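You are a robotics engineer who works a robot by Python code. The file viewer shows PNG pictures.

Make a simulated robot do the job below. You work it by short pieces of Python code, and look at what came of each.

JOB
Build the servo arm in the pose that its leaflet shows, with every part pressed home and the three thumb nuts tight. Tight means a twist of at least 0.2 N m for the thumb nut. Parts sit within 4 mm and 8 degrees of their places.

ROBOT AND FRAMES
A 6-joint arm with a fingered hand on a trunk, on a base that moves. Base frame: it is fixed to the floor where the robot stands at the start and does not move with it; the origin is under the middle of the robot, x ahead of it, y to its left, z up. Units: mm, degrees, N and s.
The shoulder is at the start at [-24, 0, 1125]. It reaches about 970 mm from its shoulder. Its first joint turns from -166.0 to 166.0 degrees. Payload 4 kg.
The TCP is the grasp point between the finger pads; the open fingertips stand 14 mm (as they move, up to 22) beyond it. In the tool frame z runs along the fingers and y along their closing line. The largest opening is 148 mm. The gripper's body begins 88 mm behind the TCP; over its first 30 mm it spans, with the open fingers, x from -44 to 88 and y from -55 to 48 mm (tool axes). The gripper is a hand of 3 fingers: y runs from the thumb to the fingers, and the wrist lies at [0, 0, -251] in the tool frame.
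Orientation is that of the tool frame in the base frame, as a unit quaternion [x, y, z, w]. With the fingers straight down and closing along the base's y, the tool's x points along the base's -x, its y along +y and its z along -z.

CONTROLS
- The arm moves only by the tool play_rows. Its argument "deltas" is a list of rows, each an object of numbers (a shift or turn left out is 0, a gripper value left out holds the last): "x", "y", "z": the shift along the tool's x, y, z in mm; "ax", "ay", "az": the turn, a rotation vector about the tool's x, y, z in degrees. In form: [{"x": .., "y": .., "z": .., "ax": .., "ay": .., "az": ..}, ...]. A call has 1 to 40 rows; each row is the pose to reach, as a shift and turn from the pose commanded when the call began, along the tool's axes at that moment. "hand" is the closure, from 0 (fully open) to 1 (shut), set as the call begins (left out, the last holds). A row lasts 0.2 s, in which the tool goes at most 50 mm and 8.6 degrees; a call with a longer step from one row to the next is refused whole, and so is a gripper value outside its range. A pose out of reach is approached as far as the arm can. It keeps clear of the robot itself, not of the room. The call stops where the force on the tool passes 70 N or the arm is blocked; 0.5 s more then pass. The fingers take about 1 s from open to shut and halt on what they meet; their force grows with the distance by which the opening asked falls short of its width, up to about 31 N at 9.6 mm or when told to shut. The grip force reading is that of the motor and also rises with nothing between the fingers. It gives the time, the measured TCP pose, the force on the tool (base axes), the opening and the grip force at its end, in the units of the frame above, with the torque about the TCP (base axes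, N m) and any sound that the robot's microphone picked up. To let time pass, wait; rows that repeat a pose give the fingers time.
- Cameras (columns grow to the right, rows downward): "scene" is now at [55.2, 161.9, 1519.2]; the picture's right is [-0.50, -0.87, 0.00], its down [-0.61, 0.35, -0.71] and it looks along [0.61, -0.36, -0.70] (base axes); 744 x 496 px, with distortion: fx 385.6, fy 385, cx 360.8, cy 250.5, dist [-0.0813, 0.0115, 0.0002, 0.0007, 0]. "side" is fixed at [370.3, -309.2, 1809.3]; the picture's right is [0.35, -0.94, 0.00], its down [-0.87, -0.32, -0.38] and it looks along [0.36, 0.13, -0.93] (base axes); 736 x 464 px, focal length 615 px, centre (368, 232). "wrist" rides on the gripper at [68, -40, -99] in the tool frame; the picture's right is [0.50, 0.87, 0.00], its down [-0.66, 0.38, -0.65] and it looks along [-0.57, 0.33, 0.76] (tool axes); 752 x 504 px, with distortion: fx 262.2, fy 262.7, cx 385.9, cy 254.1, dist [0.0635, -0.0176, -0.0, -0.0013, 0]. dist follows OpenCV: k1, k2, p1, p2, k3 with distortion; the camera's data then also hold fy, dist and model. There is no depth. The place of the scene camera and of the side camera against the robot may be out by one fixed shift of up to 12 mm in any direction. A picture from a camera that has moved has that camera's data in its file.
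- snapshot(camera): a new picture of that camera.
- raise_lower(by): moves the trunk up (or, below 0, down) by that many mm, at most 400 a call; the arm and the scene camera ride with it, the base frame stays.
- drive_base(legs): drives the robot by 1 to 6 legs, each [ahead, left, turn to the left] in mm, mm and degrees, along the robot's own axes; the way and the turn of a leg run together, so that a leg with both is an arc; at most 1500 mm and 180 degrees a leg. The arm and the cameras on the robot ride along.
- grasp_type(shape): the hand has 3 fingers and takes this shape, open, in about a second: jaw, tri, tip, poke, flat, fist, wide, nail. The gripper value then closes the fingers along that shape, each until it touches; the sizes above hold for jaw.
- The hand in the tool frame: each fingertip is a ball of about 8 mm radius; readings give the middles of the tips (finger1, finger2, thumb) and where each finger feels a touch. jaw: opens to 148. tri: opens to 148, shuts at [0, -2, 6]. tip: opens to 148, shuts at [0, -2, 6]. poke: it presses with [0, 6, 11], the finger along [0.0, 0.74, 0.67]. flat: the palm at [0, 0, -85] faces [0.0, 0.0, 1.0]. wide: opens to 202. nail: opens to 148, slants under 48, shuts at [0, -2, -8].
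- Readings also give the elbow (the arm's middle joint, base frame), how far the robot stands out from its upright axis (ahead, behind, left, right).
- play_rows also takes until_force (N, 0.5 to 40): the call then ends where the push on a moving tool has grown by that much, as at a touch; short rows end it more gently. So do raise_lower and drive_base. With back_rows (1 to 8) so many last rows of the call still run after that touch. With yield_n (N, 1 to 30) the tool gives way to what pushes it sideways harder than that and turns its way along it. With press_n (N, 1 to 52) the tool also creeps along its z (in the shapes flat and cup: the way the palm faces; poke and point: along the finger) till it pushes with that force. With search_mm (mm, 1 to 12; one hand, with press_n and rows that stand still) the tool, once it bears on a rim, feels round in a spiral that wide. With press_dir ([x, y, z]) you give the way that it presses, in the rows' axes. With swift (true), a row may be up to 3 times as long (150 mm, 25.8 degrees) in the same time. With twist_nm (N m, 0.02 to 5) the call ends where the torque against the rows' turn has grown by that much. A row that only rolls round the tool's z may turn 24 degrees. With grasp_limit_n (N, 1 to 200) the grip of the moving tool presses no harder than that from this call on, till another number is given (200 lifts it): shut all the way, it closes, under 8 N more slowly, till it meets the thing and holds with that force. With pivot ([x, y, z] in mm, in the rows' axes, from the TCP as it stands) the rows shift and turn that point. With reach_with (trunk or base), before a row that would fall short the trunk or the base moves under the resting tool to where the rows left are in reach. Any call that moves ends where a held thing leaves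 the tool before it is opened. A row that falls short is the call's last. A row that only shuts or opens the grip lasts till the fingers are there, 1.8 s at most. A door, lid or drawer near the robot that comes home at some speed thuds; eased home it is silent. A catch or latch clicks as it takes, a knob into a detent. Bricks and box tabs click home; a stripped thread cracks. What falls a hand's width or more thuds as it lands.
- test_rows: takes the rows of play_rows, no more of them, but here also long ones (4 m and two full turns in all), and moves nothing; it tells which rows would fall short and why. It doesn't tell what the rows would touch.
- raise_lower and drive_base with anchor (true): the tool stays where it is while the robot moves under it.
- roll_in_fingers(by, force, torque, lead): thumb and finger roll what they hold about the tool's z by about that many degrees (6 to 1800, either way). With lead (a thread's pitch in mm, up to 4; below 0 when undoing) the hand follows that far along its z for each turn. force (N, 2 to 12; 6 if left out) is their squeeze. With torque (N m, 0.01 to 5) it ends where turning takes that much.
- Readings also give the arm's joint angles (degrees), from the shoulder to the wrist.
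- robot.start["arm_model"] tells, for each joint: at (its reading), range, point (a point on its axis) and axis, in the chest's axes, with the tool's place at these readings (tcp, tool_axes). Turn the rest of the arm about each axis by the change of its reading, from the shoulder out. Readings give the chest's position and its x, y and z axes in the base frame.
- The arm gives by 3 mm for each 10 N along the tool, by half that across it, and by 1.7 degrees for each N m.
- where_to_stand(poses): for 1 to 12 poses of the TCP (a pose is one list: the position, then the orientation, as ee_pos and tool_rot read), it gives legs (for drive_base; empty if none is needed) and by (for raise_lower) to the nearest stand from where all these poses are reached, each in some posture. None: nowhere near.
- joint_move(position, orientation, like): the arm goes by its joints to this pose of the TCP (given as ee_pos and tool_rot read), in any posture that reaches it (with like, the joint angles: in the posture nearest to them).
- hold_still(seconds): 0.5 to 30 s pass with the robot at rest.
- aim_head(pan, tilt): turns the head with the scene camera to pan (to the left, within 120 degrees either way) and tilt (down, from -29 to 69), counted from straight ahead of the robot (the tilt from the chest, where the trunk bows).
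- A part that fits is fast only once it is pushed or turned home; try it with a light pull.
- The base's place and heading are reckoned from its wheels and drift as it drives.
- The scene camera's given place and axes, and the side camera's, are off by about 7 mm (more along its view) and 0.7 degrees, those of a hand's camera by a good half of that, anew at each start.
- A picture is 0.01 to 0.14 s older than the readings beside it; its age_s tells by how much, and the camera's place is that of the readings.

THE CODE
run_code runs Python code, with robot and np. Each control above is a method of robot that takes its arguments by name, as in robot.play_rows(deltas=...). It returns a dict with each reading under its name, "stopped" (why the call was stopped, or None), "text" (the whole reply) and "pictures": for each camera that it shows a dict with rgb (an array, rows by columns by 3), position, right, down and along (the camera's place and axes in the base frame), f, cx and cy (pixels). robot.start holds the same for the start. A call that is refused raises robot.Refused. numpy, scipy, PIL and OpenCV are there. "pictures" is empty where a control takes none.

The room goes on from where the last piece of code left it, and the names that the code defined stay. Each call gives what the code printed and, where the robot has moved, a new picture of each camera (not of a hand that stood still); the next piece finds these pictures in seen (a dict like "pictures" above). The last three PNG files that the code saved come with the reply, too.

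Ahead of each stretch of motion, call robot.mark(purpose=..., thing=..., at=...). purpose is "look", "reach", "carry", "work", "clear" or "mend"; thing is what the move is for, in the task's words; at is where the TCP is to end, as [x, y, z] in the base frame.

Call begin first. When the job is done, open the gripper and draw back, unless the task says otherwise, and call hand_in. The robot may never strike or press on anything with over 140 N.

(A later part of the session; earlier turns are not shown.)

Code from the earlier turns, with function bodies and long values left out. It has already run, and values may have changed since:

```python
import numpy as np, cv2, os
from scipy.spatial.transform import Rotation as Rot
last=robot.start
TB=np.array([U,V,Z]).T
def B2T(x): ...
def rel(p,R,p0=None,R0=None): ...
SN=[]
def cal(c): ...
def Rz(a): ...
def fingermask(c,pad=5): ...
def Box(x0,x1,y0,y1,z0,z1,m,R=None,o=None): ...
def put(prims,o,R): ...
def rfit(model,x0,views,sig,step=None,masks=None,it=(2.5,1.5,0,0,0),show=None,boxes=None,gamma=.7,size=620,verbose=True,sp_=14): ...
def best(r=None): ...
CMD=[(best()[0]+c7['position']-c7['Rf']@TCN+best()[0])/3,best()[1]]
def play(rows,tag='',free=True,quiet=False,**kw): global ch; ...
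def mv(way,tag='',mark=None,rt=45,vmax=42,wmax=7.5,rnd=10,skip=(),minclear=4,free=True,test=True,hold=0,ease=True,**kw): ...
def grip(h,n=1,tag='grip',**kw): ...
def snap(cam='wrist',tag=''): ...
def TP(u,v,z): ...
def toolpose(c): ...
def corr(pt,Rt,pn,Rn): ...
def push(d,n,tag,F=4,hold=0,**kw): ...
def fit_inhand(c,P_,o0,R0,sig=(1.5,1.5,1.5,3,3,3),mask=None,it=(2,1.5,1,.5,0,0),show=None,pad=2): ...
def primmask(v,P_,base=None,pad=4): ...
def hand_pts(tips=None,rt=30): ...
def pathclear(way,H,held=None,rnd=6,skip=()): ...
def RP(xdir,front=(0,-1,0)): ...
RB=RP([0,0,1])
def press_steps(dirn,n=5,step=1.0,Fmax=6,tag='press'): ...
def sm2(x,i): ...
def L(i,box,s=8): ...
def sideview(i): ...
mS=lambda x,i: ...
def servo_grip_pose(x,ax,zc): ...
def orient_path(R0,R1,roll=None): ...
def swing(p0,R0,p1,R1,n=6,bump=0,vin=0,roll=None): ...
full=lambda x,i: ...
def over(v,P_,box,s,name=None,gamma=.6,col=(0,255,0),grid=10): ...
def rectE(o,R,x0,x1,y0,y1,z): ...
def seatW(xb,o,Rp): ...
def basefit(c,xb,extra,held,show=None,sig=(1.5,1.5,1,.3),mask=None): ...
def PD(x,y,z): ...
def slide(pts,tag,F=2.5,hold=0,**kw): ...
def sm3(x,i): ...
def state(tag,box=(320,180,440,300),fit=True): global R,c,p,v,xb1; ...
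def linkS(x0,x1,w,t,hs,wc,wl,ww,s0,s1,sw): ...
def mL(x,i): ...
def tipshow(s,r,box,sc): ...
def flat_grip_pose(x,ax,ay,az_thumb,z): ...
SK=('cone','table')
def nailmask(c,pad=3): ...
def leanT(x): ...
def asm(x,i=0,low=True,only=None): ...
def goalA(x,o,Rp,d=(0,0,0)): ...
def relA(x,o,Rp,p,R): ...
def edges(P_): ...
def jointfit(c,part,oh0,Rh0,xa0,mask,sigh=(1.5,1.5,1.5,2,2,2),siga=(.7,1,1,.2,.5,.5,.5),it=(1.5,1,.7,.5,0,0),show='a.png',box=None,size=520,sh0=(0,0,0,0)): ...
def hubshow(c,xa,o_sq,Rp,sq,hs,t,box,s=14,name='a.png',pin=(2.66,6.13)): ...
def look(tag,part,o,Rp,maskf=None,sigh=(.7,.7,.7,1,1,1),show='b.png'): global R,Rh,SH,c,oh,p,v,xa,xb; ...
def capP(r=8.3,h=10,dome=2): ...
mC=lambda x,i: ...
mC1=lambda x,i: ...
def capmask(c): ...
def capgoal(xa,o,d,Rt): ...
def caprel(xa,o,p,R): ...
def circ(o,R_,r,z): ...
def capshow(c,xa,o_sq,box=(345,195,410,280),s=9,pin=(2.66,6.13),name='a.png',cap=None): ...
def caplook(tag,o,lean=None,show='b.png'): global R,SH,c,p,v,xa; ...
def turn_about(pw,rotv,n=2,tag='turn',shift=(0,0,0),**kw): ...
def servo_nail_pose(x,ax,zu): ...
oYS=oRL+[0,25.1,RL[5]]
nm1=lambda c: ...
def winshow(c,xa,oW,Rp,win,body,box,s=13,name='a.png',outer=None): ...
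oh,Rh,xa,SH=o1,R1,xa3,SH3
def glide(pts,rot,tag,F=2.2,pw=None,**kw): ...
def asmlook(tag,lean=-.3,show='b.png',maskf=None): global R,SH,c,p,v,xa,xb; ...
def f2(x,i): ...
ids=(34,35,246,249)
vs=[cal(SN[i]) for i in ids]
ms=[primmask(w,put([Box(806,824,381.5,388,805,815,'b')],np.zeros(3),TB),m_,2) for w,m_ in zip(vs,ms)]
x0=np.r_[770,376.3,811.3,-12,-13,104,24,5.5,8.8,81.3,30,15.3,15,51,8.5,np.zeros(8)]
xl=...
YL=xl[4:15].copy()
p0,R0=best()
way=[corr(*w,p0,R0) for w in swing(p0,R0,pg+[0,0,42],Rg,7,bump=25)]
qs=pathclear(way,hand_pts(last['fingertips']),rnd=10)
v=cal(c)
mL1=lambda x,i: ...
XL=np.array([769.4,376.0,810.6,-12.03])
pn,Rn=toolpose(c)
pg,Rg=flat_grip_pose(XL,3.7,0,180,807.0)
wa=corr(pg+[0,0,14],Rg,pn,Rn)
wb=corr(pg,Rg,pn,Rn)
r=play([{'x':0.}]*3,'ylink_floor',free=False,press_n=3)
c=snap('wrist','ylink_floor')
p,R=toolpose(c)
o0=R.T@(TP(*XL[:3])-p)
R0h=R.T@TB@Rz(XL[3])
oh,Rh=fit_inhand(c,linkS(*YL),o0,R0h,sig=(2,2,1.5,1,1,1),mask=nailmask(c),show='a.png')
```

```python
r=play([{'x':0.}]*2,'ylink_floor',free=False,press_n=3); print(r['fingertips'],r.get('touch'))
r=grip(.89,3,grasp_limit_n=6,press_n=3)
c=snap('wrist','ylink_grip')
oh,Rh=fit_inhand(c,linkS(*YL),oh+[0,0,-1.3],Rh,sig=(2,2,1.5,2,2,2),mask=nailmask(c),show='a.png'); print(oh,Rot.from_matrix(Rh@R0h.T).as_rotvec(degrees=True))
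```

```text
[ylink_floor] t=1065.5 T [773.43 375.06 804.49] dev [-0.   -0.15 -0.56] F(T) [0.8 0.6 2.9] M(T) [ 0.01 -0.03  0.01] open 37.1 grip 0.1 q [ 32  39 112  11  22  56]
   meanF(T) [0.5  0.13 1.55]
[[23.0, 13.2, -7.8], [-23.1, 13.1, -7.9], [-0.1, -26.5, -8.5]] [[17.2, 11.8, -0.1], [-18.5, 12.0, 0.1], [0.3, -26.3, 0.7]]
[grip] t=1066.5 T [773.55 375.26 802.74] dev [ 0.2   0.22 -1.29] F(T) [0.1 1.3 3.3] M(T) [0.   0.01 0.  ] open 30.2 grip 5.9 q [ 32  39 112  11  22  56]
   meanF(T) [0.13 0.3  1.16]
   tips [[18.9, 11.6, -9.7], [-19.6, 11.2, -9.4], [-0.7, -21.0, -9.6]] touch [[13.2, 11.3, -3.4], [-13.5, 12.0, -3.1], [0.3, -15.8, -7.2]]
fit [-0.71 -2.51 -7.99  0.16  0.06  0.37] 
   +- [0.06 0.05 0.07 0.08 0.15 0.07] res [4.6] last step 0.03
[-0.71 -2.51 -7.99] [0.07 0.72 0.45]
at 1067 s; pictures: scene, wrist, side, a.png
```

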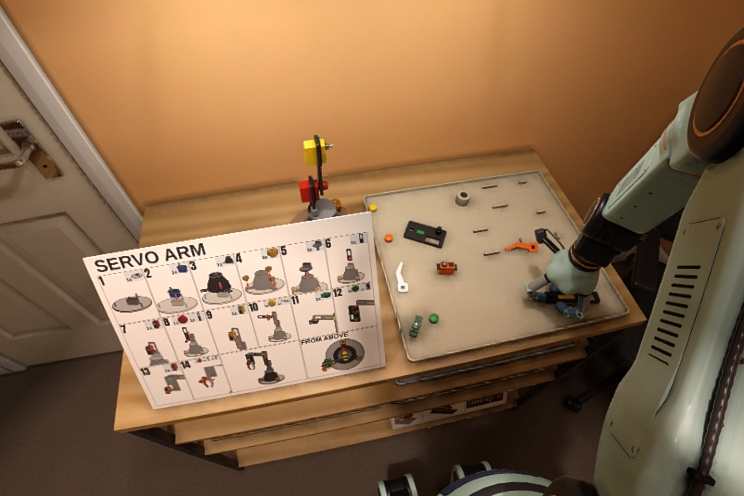

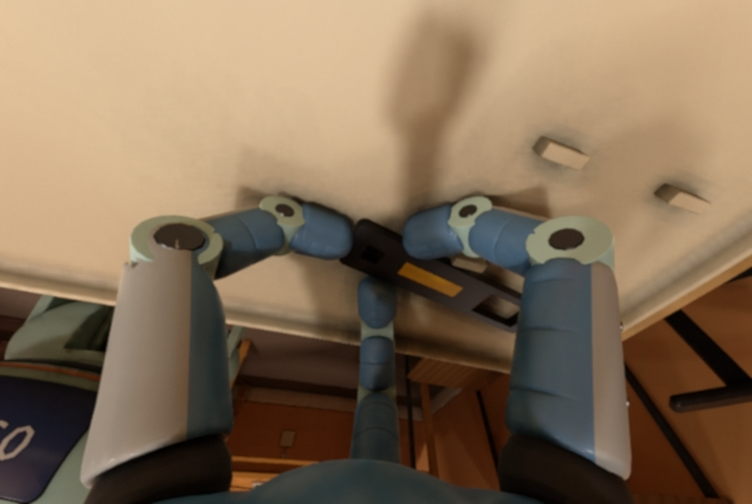

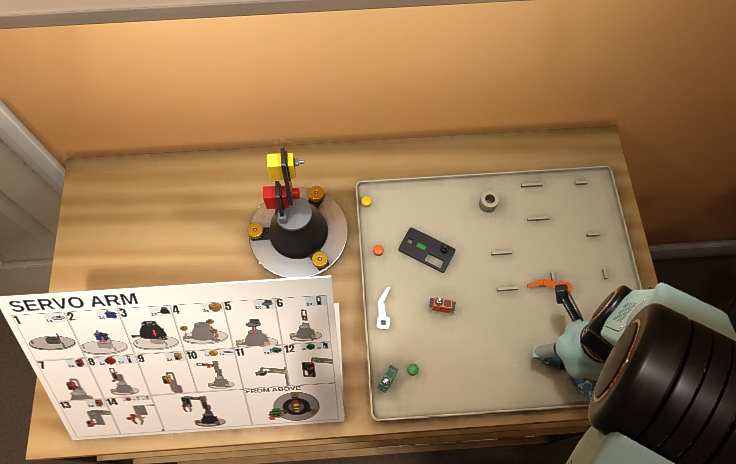

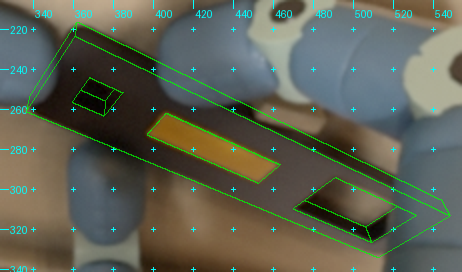

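```python
oYL=oYS+[0,-38.58-YL[3],9.93]; RY=RP([-1,0,0]); print(oYL)
robot.mark(purpose='carry',thing='yellow-stripe link',at=[float(x) for x in goalA(xa,oYL,RY)[0]])
r=push([0,0,32],4,'ylink_lift',F=0); print(r['fingertips'],r.get('touch'))
c=snap('wrist','ylink_lift')
oh,Rh=fit_inhand(c,linkS(*YL),oh+[0,0,1.2],Rh,sig=(2,2,1.5,4,3,3),mask=nailmask(c),it=(3,2.5,2,1.5,1,.5,0,0),show='a.png'); print(oh,Rot.from_matrix(Rh@R0h.T).as_rotvec(degrees=True))
```

```text
[  0.   -24.91 243.64]
[ylink_lift] t=1067.7 T [773.21 375.33 833.67] dev [-0.33  0.12 -0.72] F(T) [0.1 0.4 0.4] M(T) [-0.01  0.    0.02] open 28.9 grip 5.9 q [ 33  35 113  10  26  57]
[[18.9, 11.6, -9.7], [-19.6, 11.2, -9.4], [-0.7, -21.0, -9.6]] [[12.2, 12.0, -3.0], [-12.5, 12.2, -4.2], [0.1, -13.5, -7.4]]
fit [-0.9  -1.71 -7.18  1.63 -0.51  0.21] 
   +- [0.06 0.05 0.08 0.08 0.12 0.07] res [3.3] last step 0.08
[-0.9  -1.71 -7.18] [1.7  0.21 0.67]
at 1068 s; pictures: scene, wrist, side, a.png
```

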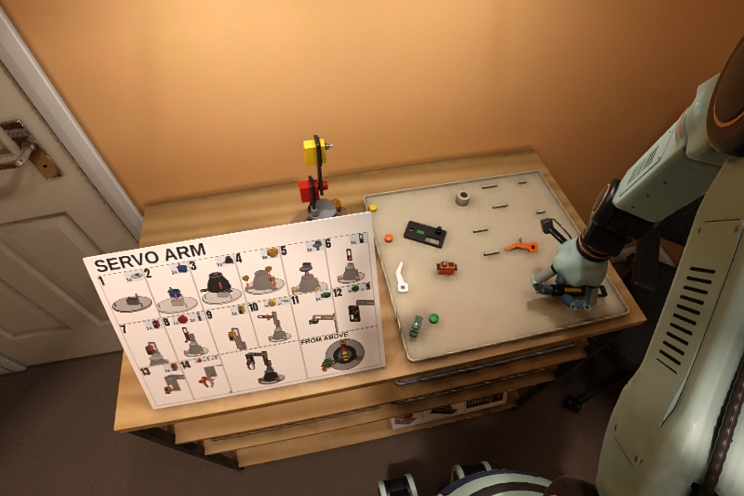

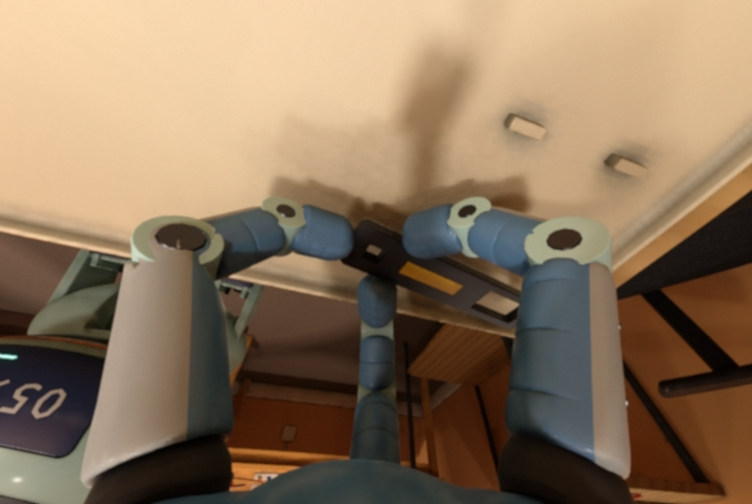

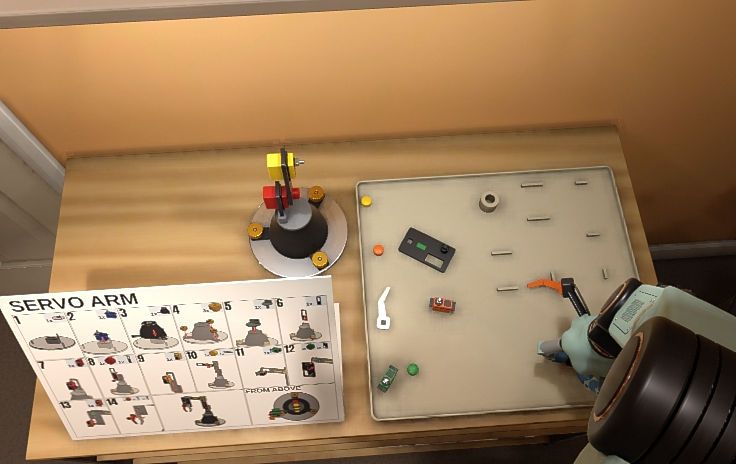

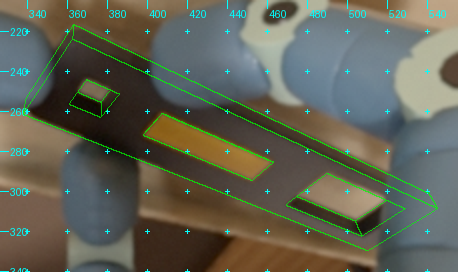

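```python
p1,R1=goalA(xa,oYL,RY,(0,-62,0)); p2,R2=goalA(xa,oYL,RY,(0,-28,0))
p0,R0=best()
way=[corr(*w,p0,R0) for w in swing(p0,R0,p1,R1,8,bump=30,vin=-25)+[(p2,R2)]]
HELD=put(linkS(*YL),oh,Rh)
qs=pathclear(way,hand_pts(last['fingertips']),HELD,rnd=10); print(np.round(qs)[::4])
print('far end',[B2T(w[0]+w[1]@(oh+Rh@[104,0,0])).round(0).tolist() for w in way])
```

```text
tilt 91 roll 75
hand [353, 339, 324, 311, 296, 282, 269, 258, 247, 236, 223, 205, 186, 166, 148, 131, 117, 102, 88, 77, 68, 62, 53, 33, 24]
floor [842, 852, 862, 871, 881, 891, 900, 909, 919, 928, 936, 943, 950, 957, 963, 969, 974, 977, 980, 975, 969, 962, 957, 955, 955]
part [389, 369, 350, 332, 314, 297, 282, 267, 253, 241, 230, 220, 204, 181, 159, 139, 121, 104, 89, 77, 68, 61, 53, 30, 21]
part low [836, 842, 848, 853, 859, 865, 872, 878, 886, 893, 901, 910, 919, 929, 940, 951, 962, 973, 985, 997, 1010, 1022, 1035, 1039, 1039]
rows 25 ikerr 0.0 maxdq 5.1 qend [  9.  60.   0.  62.  83. 102. 139.] {'leaflet': (100, 15, 17), 'table': (26, 8, 0), 'wall': (130, 30, 23)}
[[ 32.  35.   0. 112.  12.  29.  58.]
 [ 28.  33.   0. 105.  23.  46.  66.]
 [ 24.  35.   0.  97.  33.  62.  78.]
 [ 20.  39.   0.  87.  44.  76.  93.]
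 [ 16.  46.   0.  77.  58.  89. 110.]
 [ 14.  55.   0.  66.  72. 100. 128.]
 [  9.  60.   0.  62.  83. 102. 139.]]
far end [[806.0, 378.0, 859.0], [734.0, 403.0, 881.0], [663.0, 427.0, 905.0], [596.0, 450.0, 931.0], [537.0, 471.0, 959.0], [489.0, 491.0, 989.0], [454.0, 512.0, 1020.0], [436.0, 534.0, 1051.0], [402.0, 534.0, 1052.0]]
at 1068 s; pictures: none, as the robot has not moved
```

```python
r=mv(way,'ylink_carry',rt=22,vmax=34,wmax=6.5,hold=1,skip=SK); print(r['fingertips'],r.get('touch'))
c=snap('wrist','ylink_carry')
oh,Rh=fit_inhand(c,linkS(*YL),oh,Rh,sig=(1.5,1.5,.7,4,3,5),mask=nailmask(c),it=(4,3,2.5,2,1.5,1,.5,0),show='a.png'); print(oh,Rot.from_matrix(Rh@R0h.T).as_rotvec(degrees=True))
e,a=look('ylink_carry',linkS(*YL),oYL,RY,maskf=nm1,sigh=(1,1,.7,2,2,2))
print(oh,Rot.from_matrix(Rh@R0h.T).as_rotvec(degrees=True))
```

```text
[ylink_carry] t=1072.2 T [ 394.11  637.07 1049.97] dev [-0.8   1.04 -1.99] F(T) [-0.  -0.3 -0.5] M(T) [0.01 0.03 0.01] open 28.8 grip 6.3 q [  9  60  62  83 102 139]
[[19.0, 9.7, -9.8], [-19.6, 11.2, -9.4], [-0.3, -20.4, -8.8]] [[12.9, 12.2, -2.7], [-11.9, 12.3, -3.1], [-0.1, -14.9, -6.8]]
fit [-0.08 -2.31 -8.16 -0.25  0.22 -0.18] 
   +- [0.06 0.05 0.07 0.09 0.17 0.08] res [7.5] last step 0.05
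[-0.08 -2.31 -8.16] [1.45 0.43 0.48]
fit [  0.54  -2.56  -8.98   0.55   0.31   0.29 346.84 639.87 809.4   90.26   0.79  -0.19  -0.9   -1.15   0.86  -0.96   0.67] 
   +- [0.07 0.05 0.09 0.09 0.19 0.08 0.04 0.03 0.02 0.07 0.03 0.02 0.06 0.09 0.12 0.11 0.16] res [8.3, 18.2, 18.5] last step 0.09
part minus seat (XYZ) [  1.49 -29.53  -2.96] turn [-0.5 -0.4  0.5]
[ 0.54 -2.56 -8.98] [2.   0.74 0.77]
at 1072 s; pictures: scene, wrist, side, a.png, b.png
```

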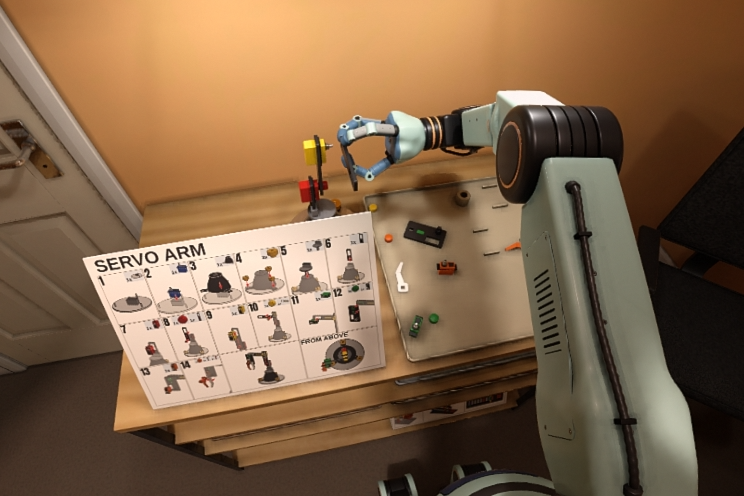

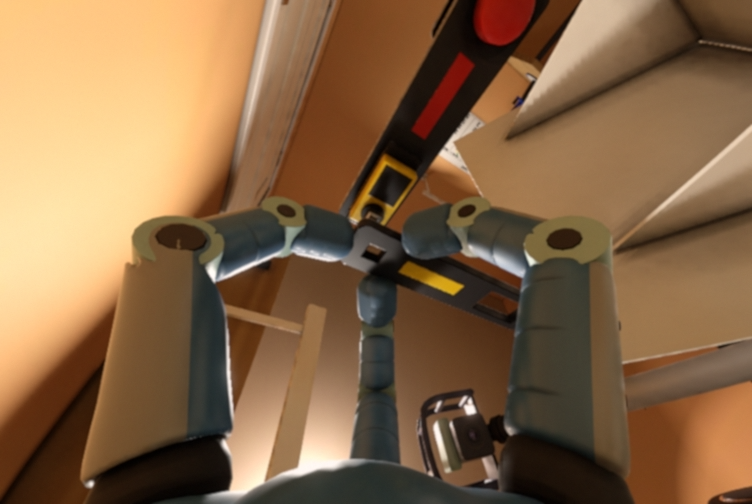

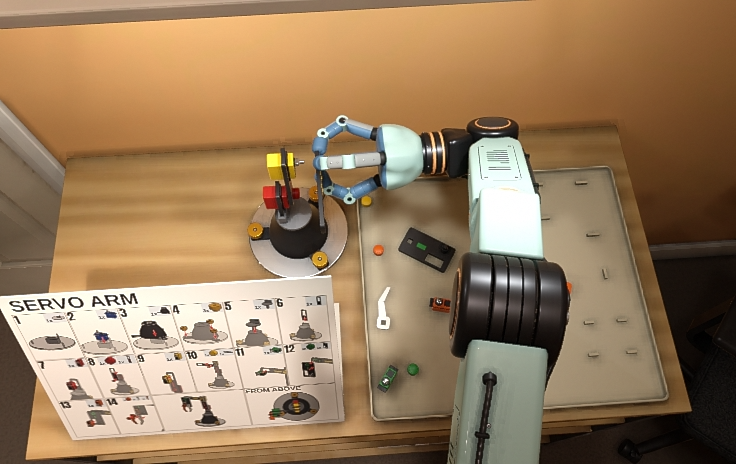

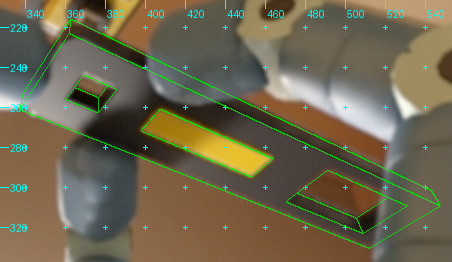

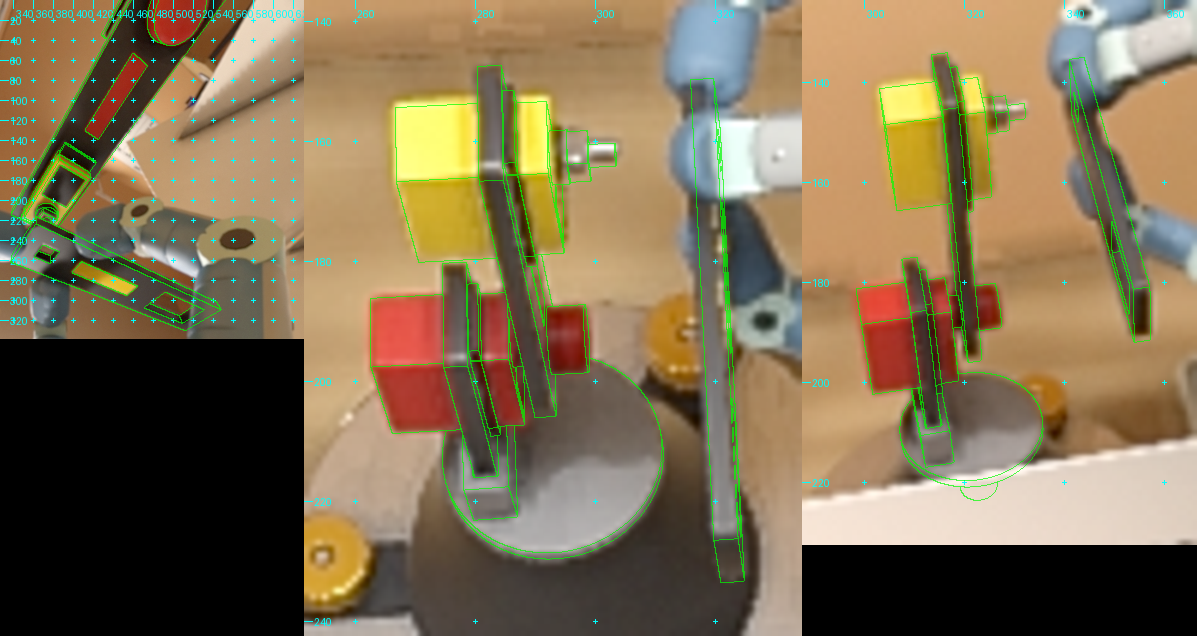

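```python
oh=oh+np.array([-.55,.33,.76])*.9
pn,Rn=toolpose(c); relA(xa,oYL,RY,pn,Rn); xb=np.r_[xa[:3],xa[3]+xa[6]]
way=[corr(*goalA(xa,oYL,RY,(0,d,0)),pn,Rn) for d in (-23,-17,-13.5,-11.5,-9.5,-7.5,-6.3)]
r=play([rel(*w,*CMD) for w in way]+[rel(*way[-1],*CMD)],'ylink_pin',free=False,until_force=2.5); print(r['fingertips'],r.get('touch'))
e,a=look('ylink_pin',linkS(*YL),oYL,RY,maskf=nm1,sigh=(.3,.3,.15,1,1,1))
oSQY=oYS+[0,-43.3,9.93]
hubshow(c,xa,oSQY,RB,8.59,8.6,5.35,(352,232,396,276),13)
```

```text
part minus seat (XYZ) [  1.15 -28.86  -2.47] turn [-0.5 -0.4  0.5]
[ylink_pin] t=1074.1 T [ 372.47  634.82 1053.49] dev [ 0.35 -0.67 -0.74] F(T) [ 0.7  0.6 -1. ] M(T) [ 0.   -0.02 -0.03] open 28.4 grip 5.8 q [  7  59  65  84 101 138]
[[19.0, 9.7, -9.8], [-19.6, 11.2, -9.4], [-0.3, -20.4, -8.8]] [[13.8, 12.4, -2.7], [-12.0, 11.8, -1.9], [-0.2, -13.6, -5.8]]
fit [  0.08  -2.41  -8.26  -1.24  -1.84  -1.47 347.46 639.08 809.22  90.36   0.49  -0.38  -0.8   -1.44  -0.12  -1.41  -0.1 ] 
   +- [0.07 0.06 0.08 0.1  0.21 0.09 0.05 0.03 0.02 0.06 0.03 0.02 0.06 0.09 0.13 0.11 0.17] res [7.9, 17.8, 19.0] last step 0.17
part minus seat (XYZ) [-0.18 -6.86  0.35] turn [ 2.2 -1.3  1. ]
at 1074 s; pictures: scene, wrist, side, b.png, a.png
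```

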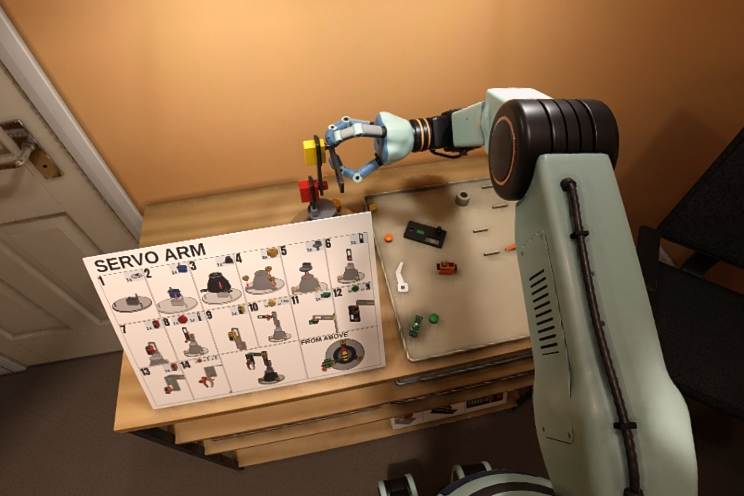

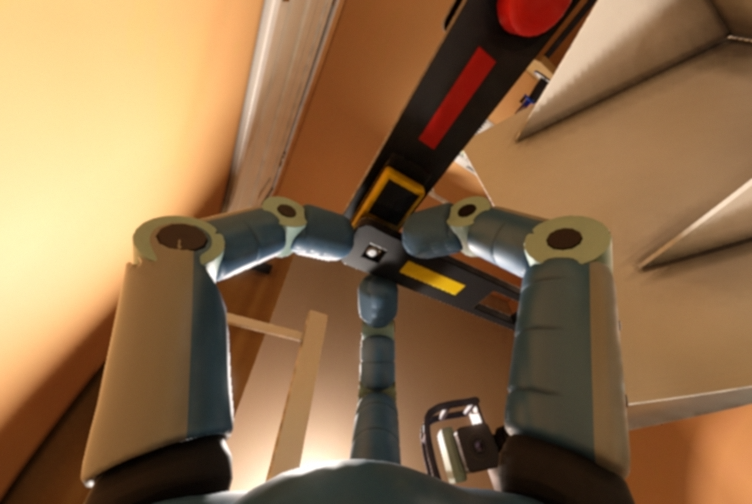

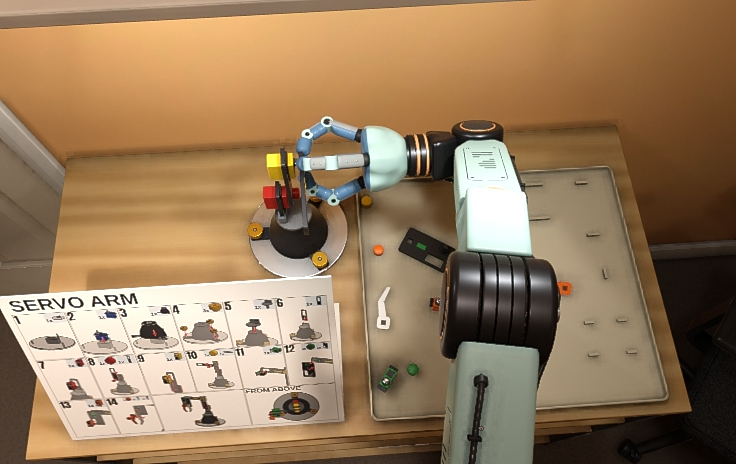

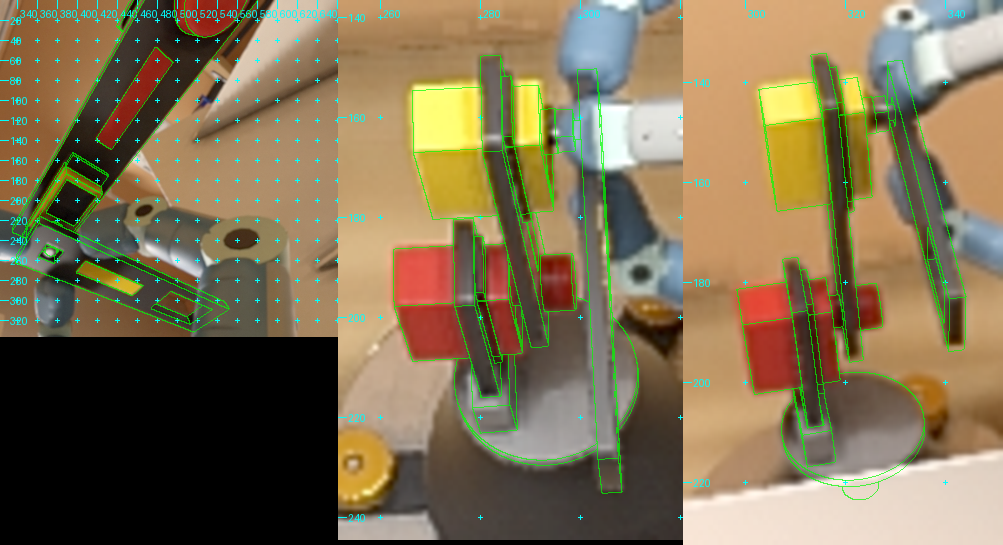

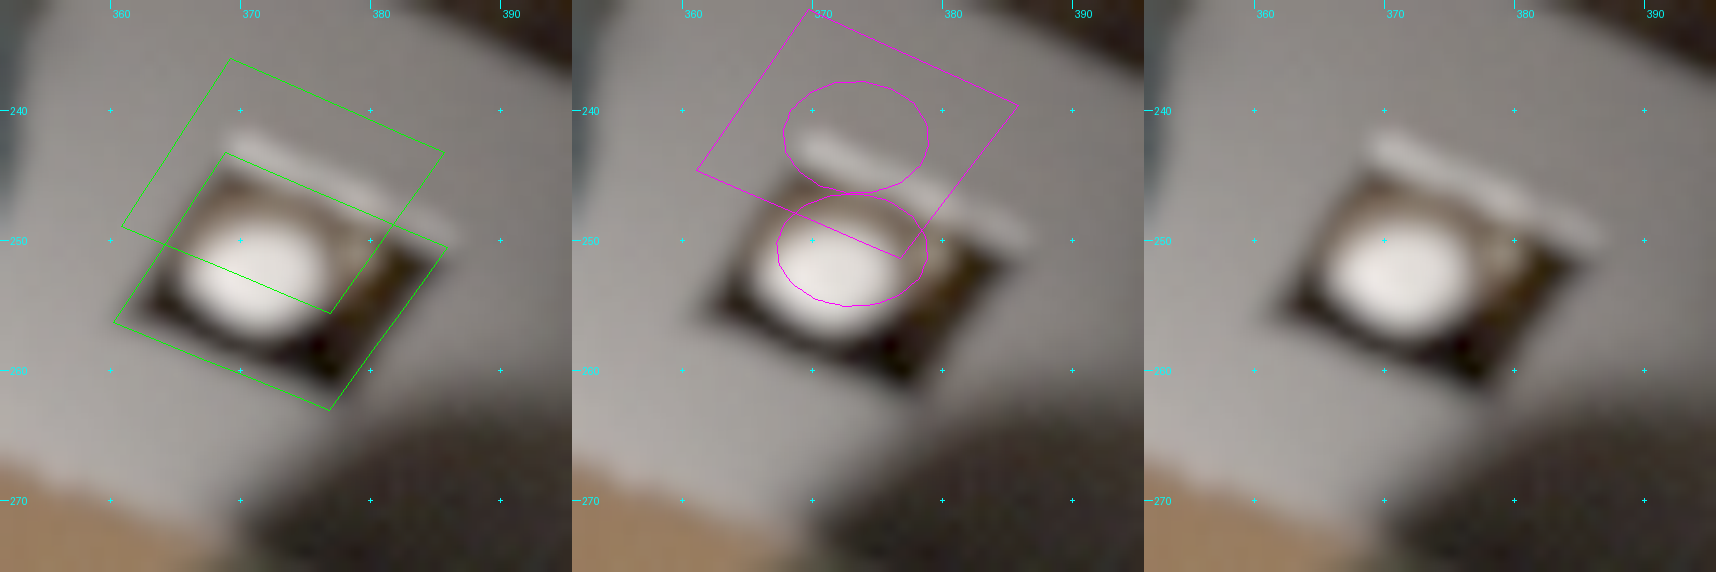

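```python
r=turn_about(p+R@oh,PD(-3,1.4,-1),2,'ylink_sq',shift=PD(.45,0,.7))
r=slide([(0,y,0) for y in (.8,1.6,2.4,3.2,4,4.8,5.6)],'ylink_on',F=2.5); print(r['fingertips'],r.get('touch'))
e,a=look('ylink_on',linkS(*YL),oYL,RY,maskf=nm1,sigh=(.3,.3,.15,1,1,1))
hubshow(c,xa,oSQY,RB,8.59,8.6,5.35,(352,232,396,276),13)
```

```text
[ylink_sq] t=1075.0 T [ 373.1   635.7  1054.57] dev [ 1.06 -0.41  0.01] F(T) [-1.4  0.3 -0.3] M(T) [ 0.01  0.   -0.01] open 28.4 grip 6.1 q [  7  57  66  83  98 140]
[ylink_on] t=1076.6 T [ 367.34  636.48 1053.44] dev [ 0.91  0.41 -1.12] F(T) [0.8 0.1 0.6] M(T) [ 0.01 -0.02 -0.04] open 28.6 grip 5.8 q [  7  56  67  83  98 139]
   went (plate XYZ) [ 0.8  5.7 -1.1]
[[18.9, 10.8, -9.7], [-19.6, 11.2, -9.4], [-0.3, -20.4, -8.8]] [[13.4, 11.8, -2.3], [-11.7, 12.9, -2.6], [0.5, -14.3, -6.3]]
fit [  0.09  -2.28  -8.34   0.05   0.54   0.35 347.2  639.45 809.74  90.13  -0.42   0.05  -1.35  -2.3    1.2   -1.94   1.17] 
   +- [0.07 0.05 0.08 0.09 0.18 0.09 0.05 0.03 0.02 0.07 0.03 0.02 0.06 0.1  0.14 0.11 0.16] res [8.0, 18.0, 19.5] last step 0.06
part minus seat (XYZ) [ 0.57 -4.32 -0.04] turn [-0.4  0.3  0.8]
at 1077 s; pictures: scene, wrist, side, b.png, a.png
```

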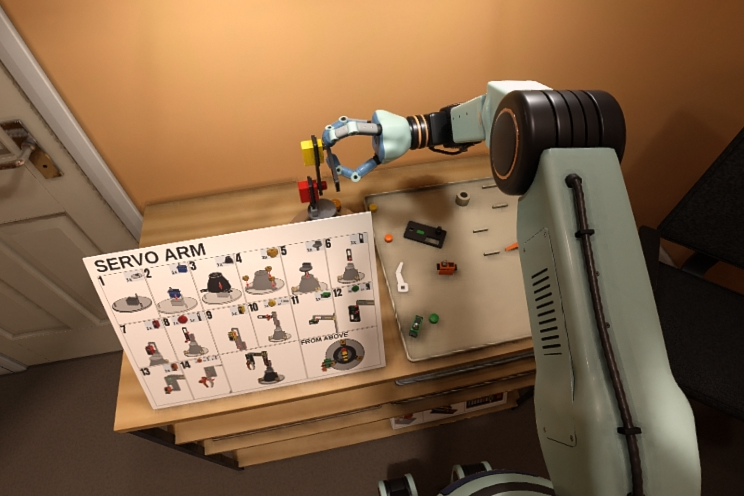

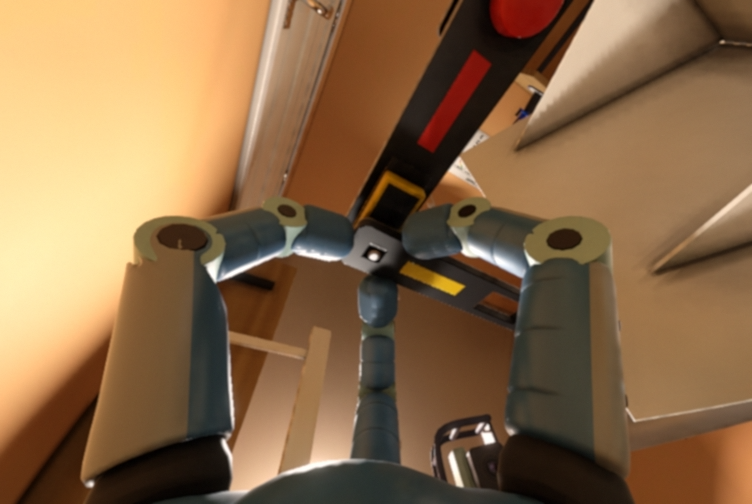

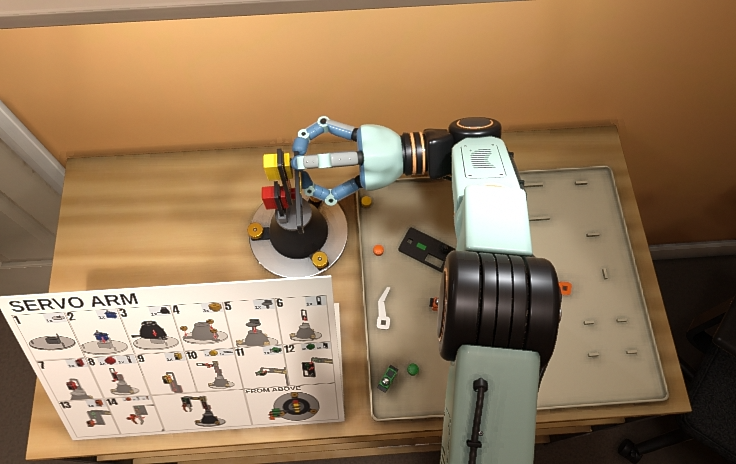

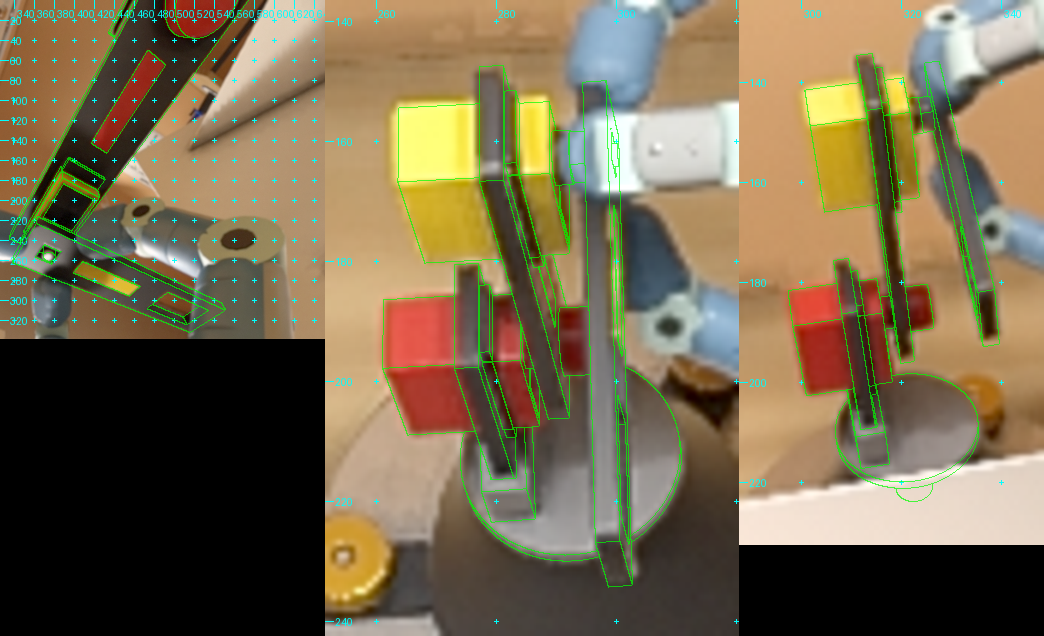

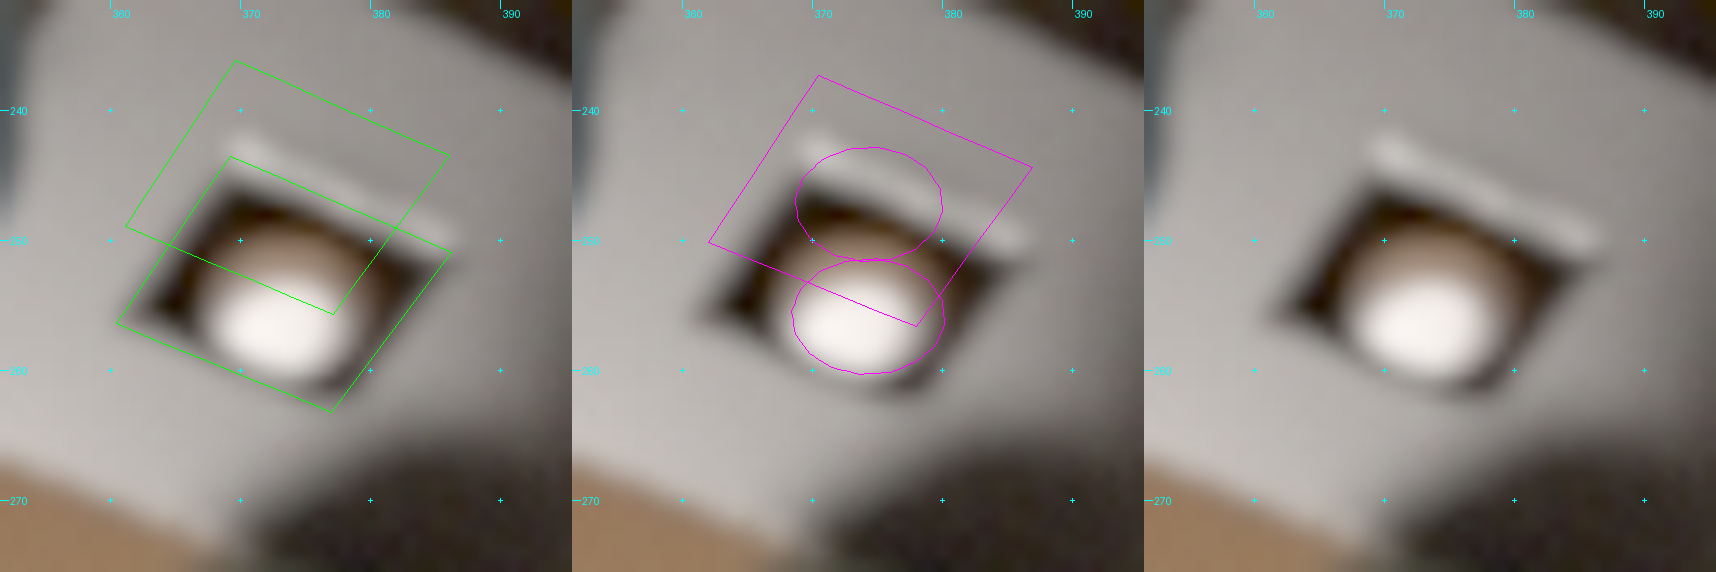

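```python
r=glide([(-.3,y,.2*y) for y in (1.2,2.4,3.6,4.8,5.8,6.7,7.5)],(-2,0,0),'ylink_on2',F=2.5,pw=p+R@oh)
xa[4]=-2.5
e,a=look('ylink_on2',linkS(*YL),oYL,RY,maskf=nm1,sigh=(.3,.3,.15,1,1,1))
hubshow(c,xa,oSQY,RB,8.59,8.6,5.35,(352,232,396,276),13)
```

```text
[ylink_on2] t=1078.6 T [ 359.37  636.22 1054.82] dev [ 0.42  0.47 -0.97] F(T) [ 0.7 -0.1  0.2] M(T) [ 0.   -0.02  0.01] open 27.7 grip 4.3 q [  6  55  67  82  96 140]
   went (plate XYZ) [-0.2  8.   1.4] [[19.6, 10.3, -7.7], [-19.6, 10.2, -9.3], [0.2, -20.8, -9.1]] [[12.5, 11.2, -2.8], [-12.1, 11.0, -3.9], [0.5, -15.2, -5.0]]
fit [  0.59  -2.96  -8.1    0.02  -0.82   0.51 347.91 638.99 810.04  90.04  -2.45  -0.03  -1.12  -1.8    0.72  -1.68   0.9 ] 
   +- [0.06 0.07 0.08 0.09 0.19 0.09 0.05 0.03 0.02 0.06 0.03 0.02 0.05 0.1  0.13 0.11 0.17] res [9.1, 19.4, 19.7] last step 0.06
part minus seat (XYZ) [ 1.14 -1.09 -0.73] turn [0.6 0.9 0.5]
at 1079 s; pictures: scene, wrist, side, b.png, a.png
```

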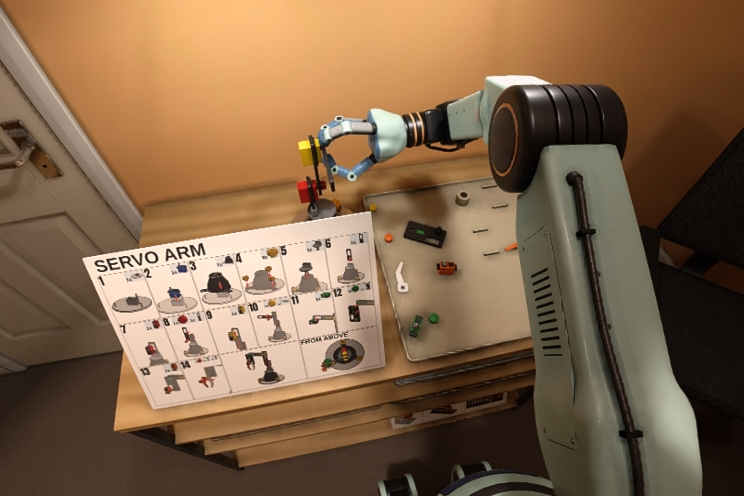

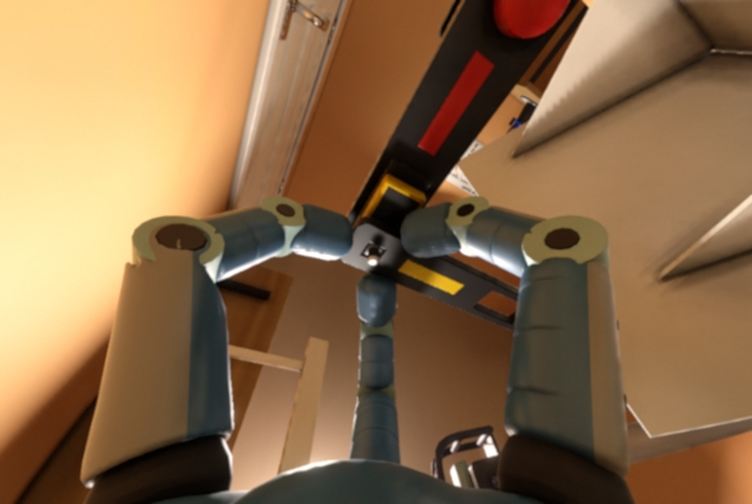

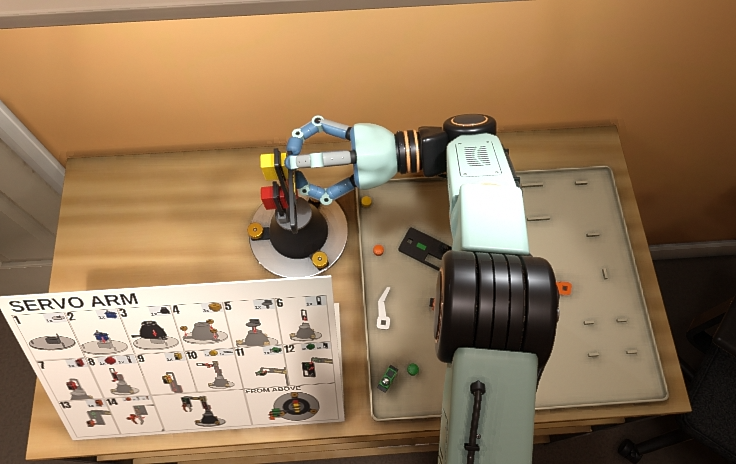

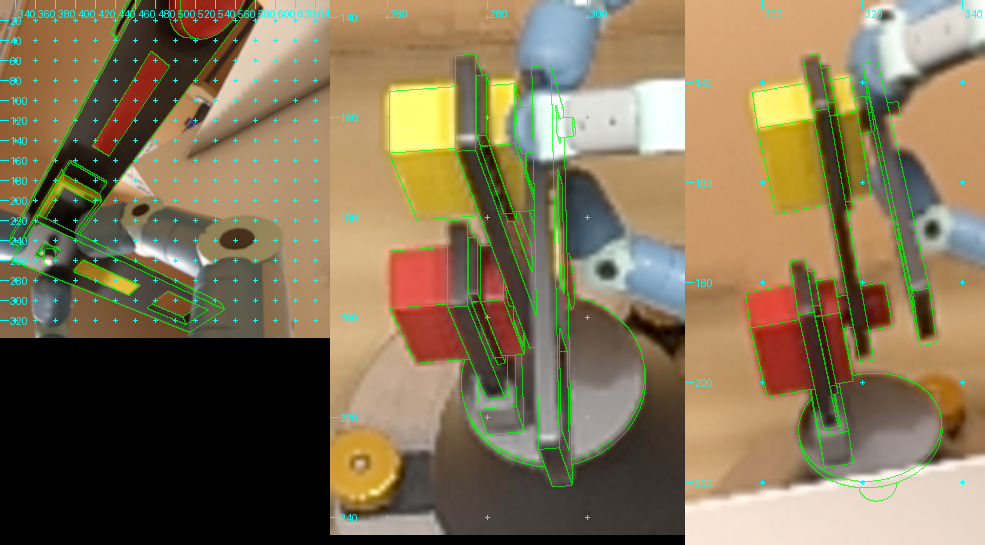

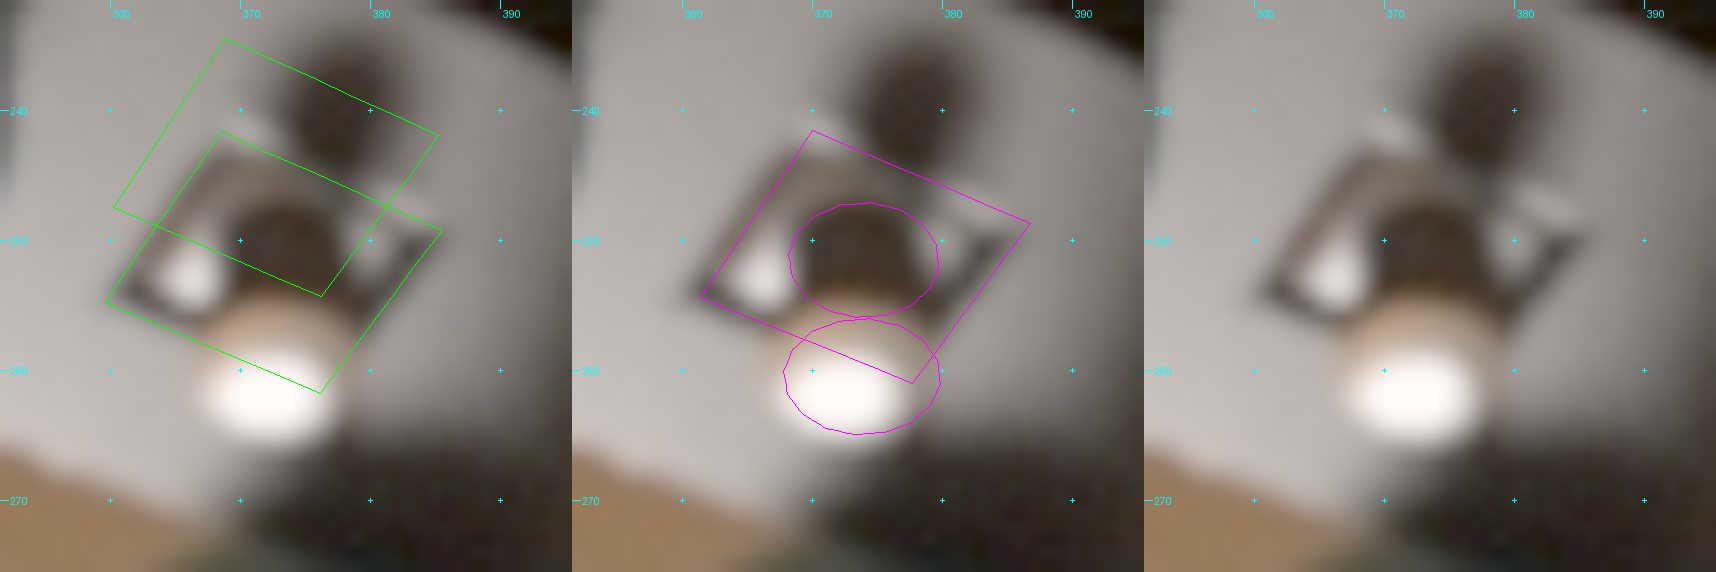

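```python
robot.mark(purpose='work',thing='yellow-stripe link',at=[float(x) for x in best()[0]+PD(0,5,1)])
r=press_steps(PD(0,1,.12),n=7,step=1.2,Fmax=3.5,tag='ylink_press'); print(r['fingertips'],r.get('touch'))
xa[4]=-4
e,a=look('ylink_press',linkS(*YL),oYL,RY,maskf=nm1,sigh=(.3,.3,.15,1,1,1))
```

```text
went 1.1 F 0.2 [0.2 0.1 0. ]  
went 2.7 F -0.1 [-0.2  0.3 -0.4]  
went 3.5 F 1.6 [ 1.5  0.4 -0.5]  
went 4.4 F 0.8 [ 0.8  0.1 -0.1]  
went 4.6 F 1.1 [ 1.  -0.1 -0.5]  
went 6.4 F 3.1 [3.2 0.  0.8]  
went 7.7 F 2.7 [2.8 0.7 0.4]  
[[19.3, 9.4, -9.6], [-19.6, 10.2, -9.3], [0.0, -20.6, -8.6]] [[12.5, 11.2, -2.6], [-12.3, 11.6, -1.7], [0.3, -14.8, -6.7]]
fit [  0.35  -2.68  -8.11   0.52  -0.17  -0.64 347.68 638.63 809.62  89.59  -4.64  -0.    -1.06  -2.04   0.46  -2.2    0.72] 
   +- [0.07 0.07 0.07 0.1  0.18 0.1  0.05 0.03 0.02 0.06 0.03 0.02 0.06 0.11 0.15 0.11 0.17] res [9.4, 20.3, 19.4] last step 0.08
part minus seat (XYZ) [ 0.59  0.04 -0.64] turn [2.9 0.2 0.4]
at 1082 s; pictures: scene, wrist, side, b.png
```

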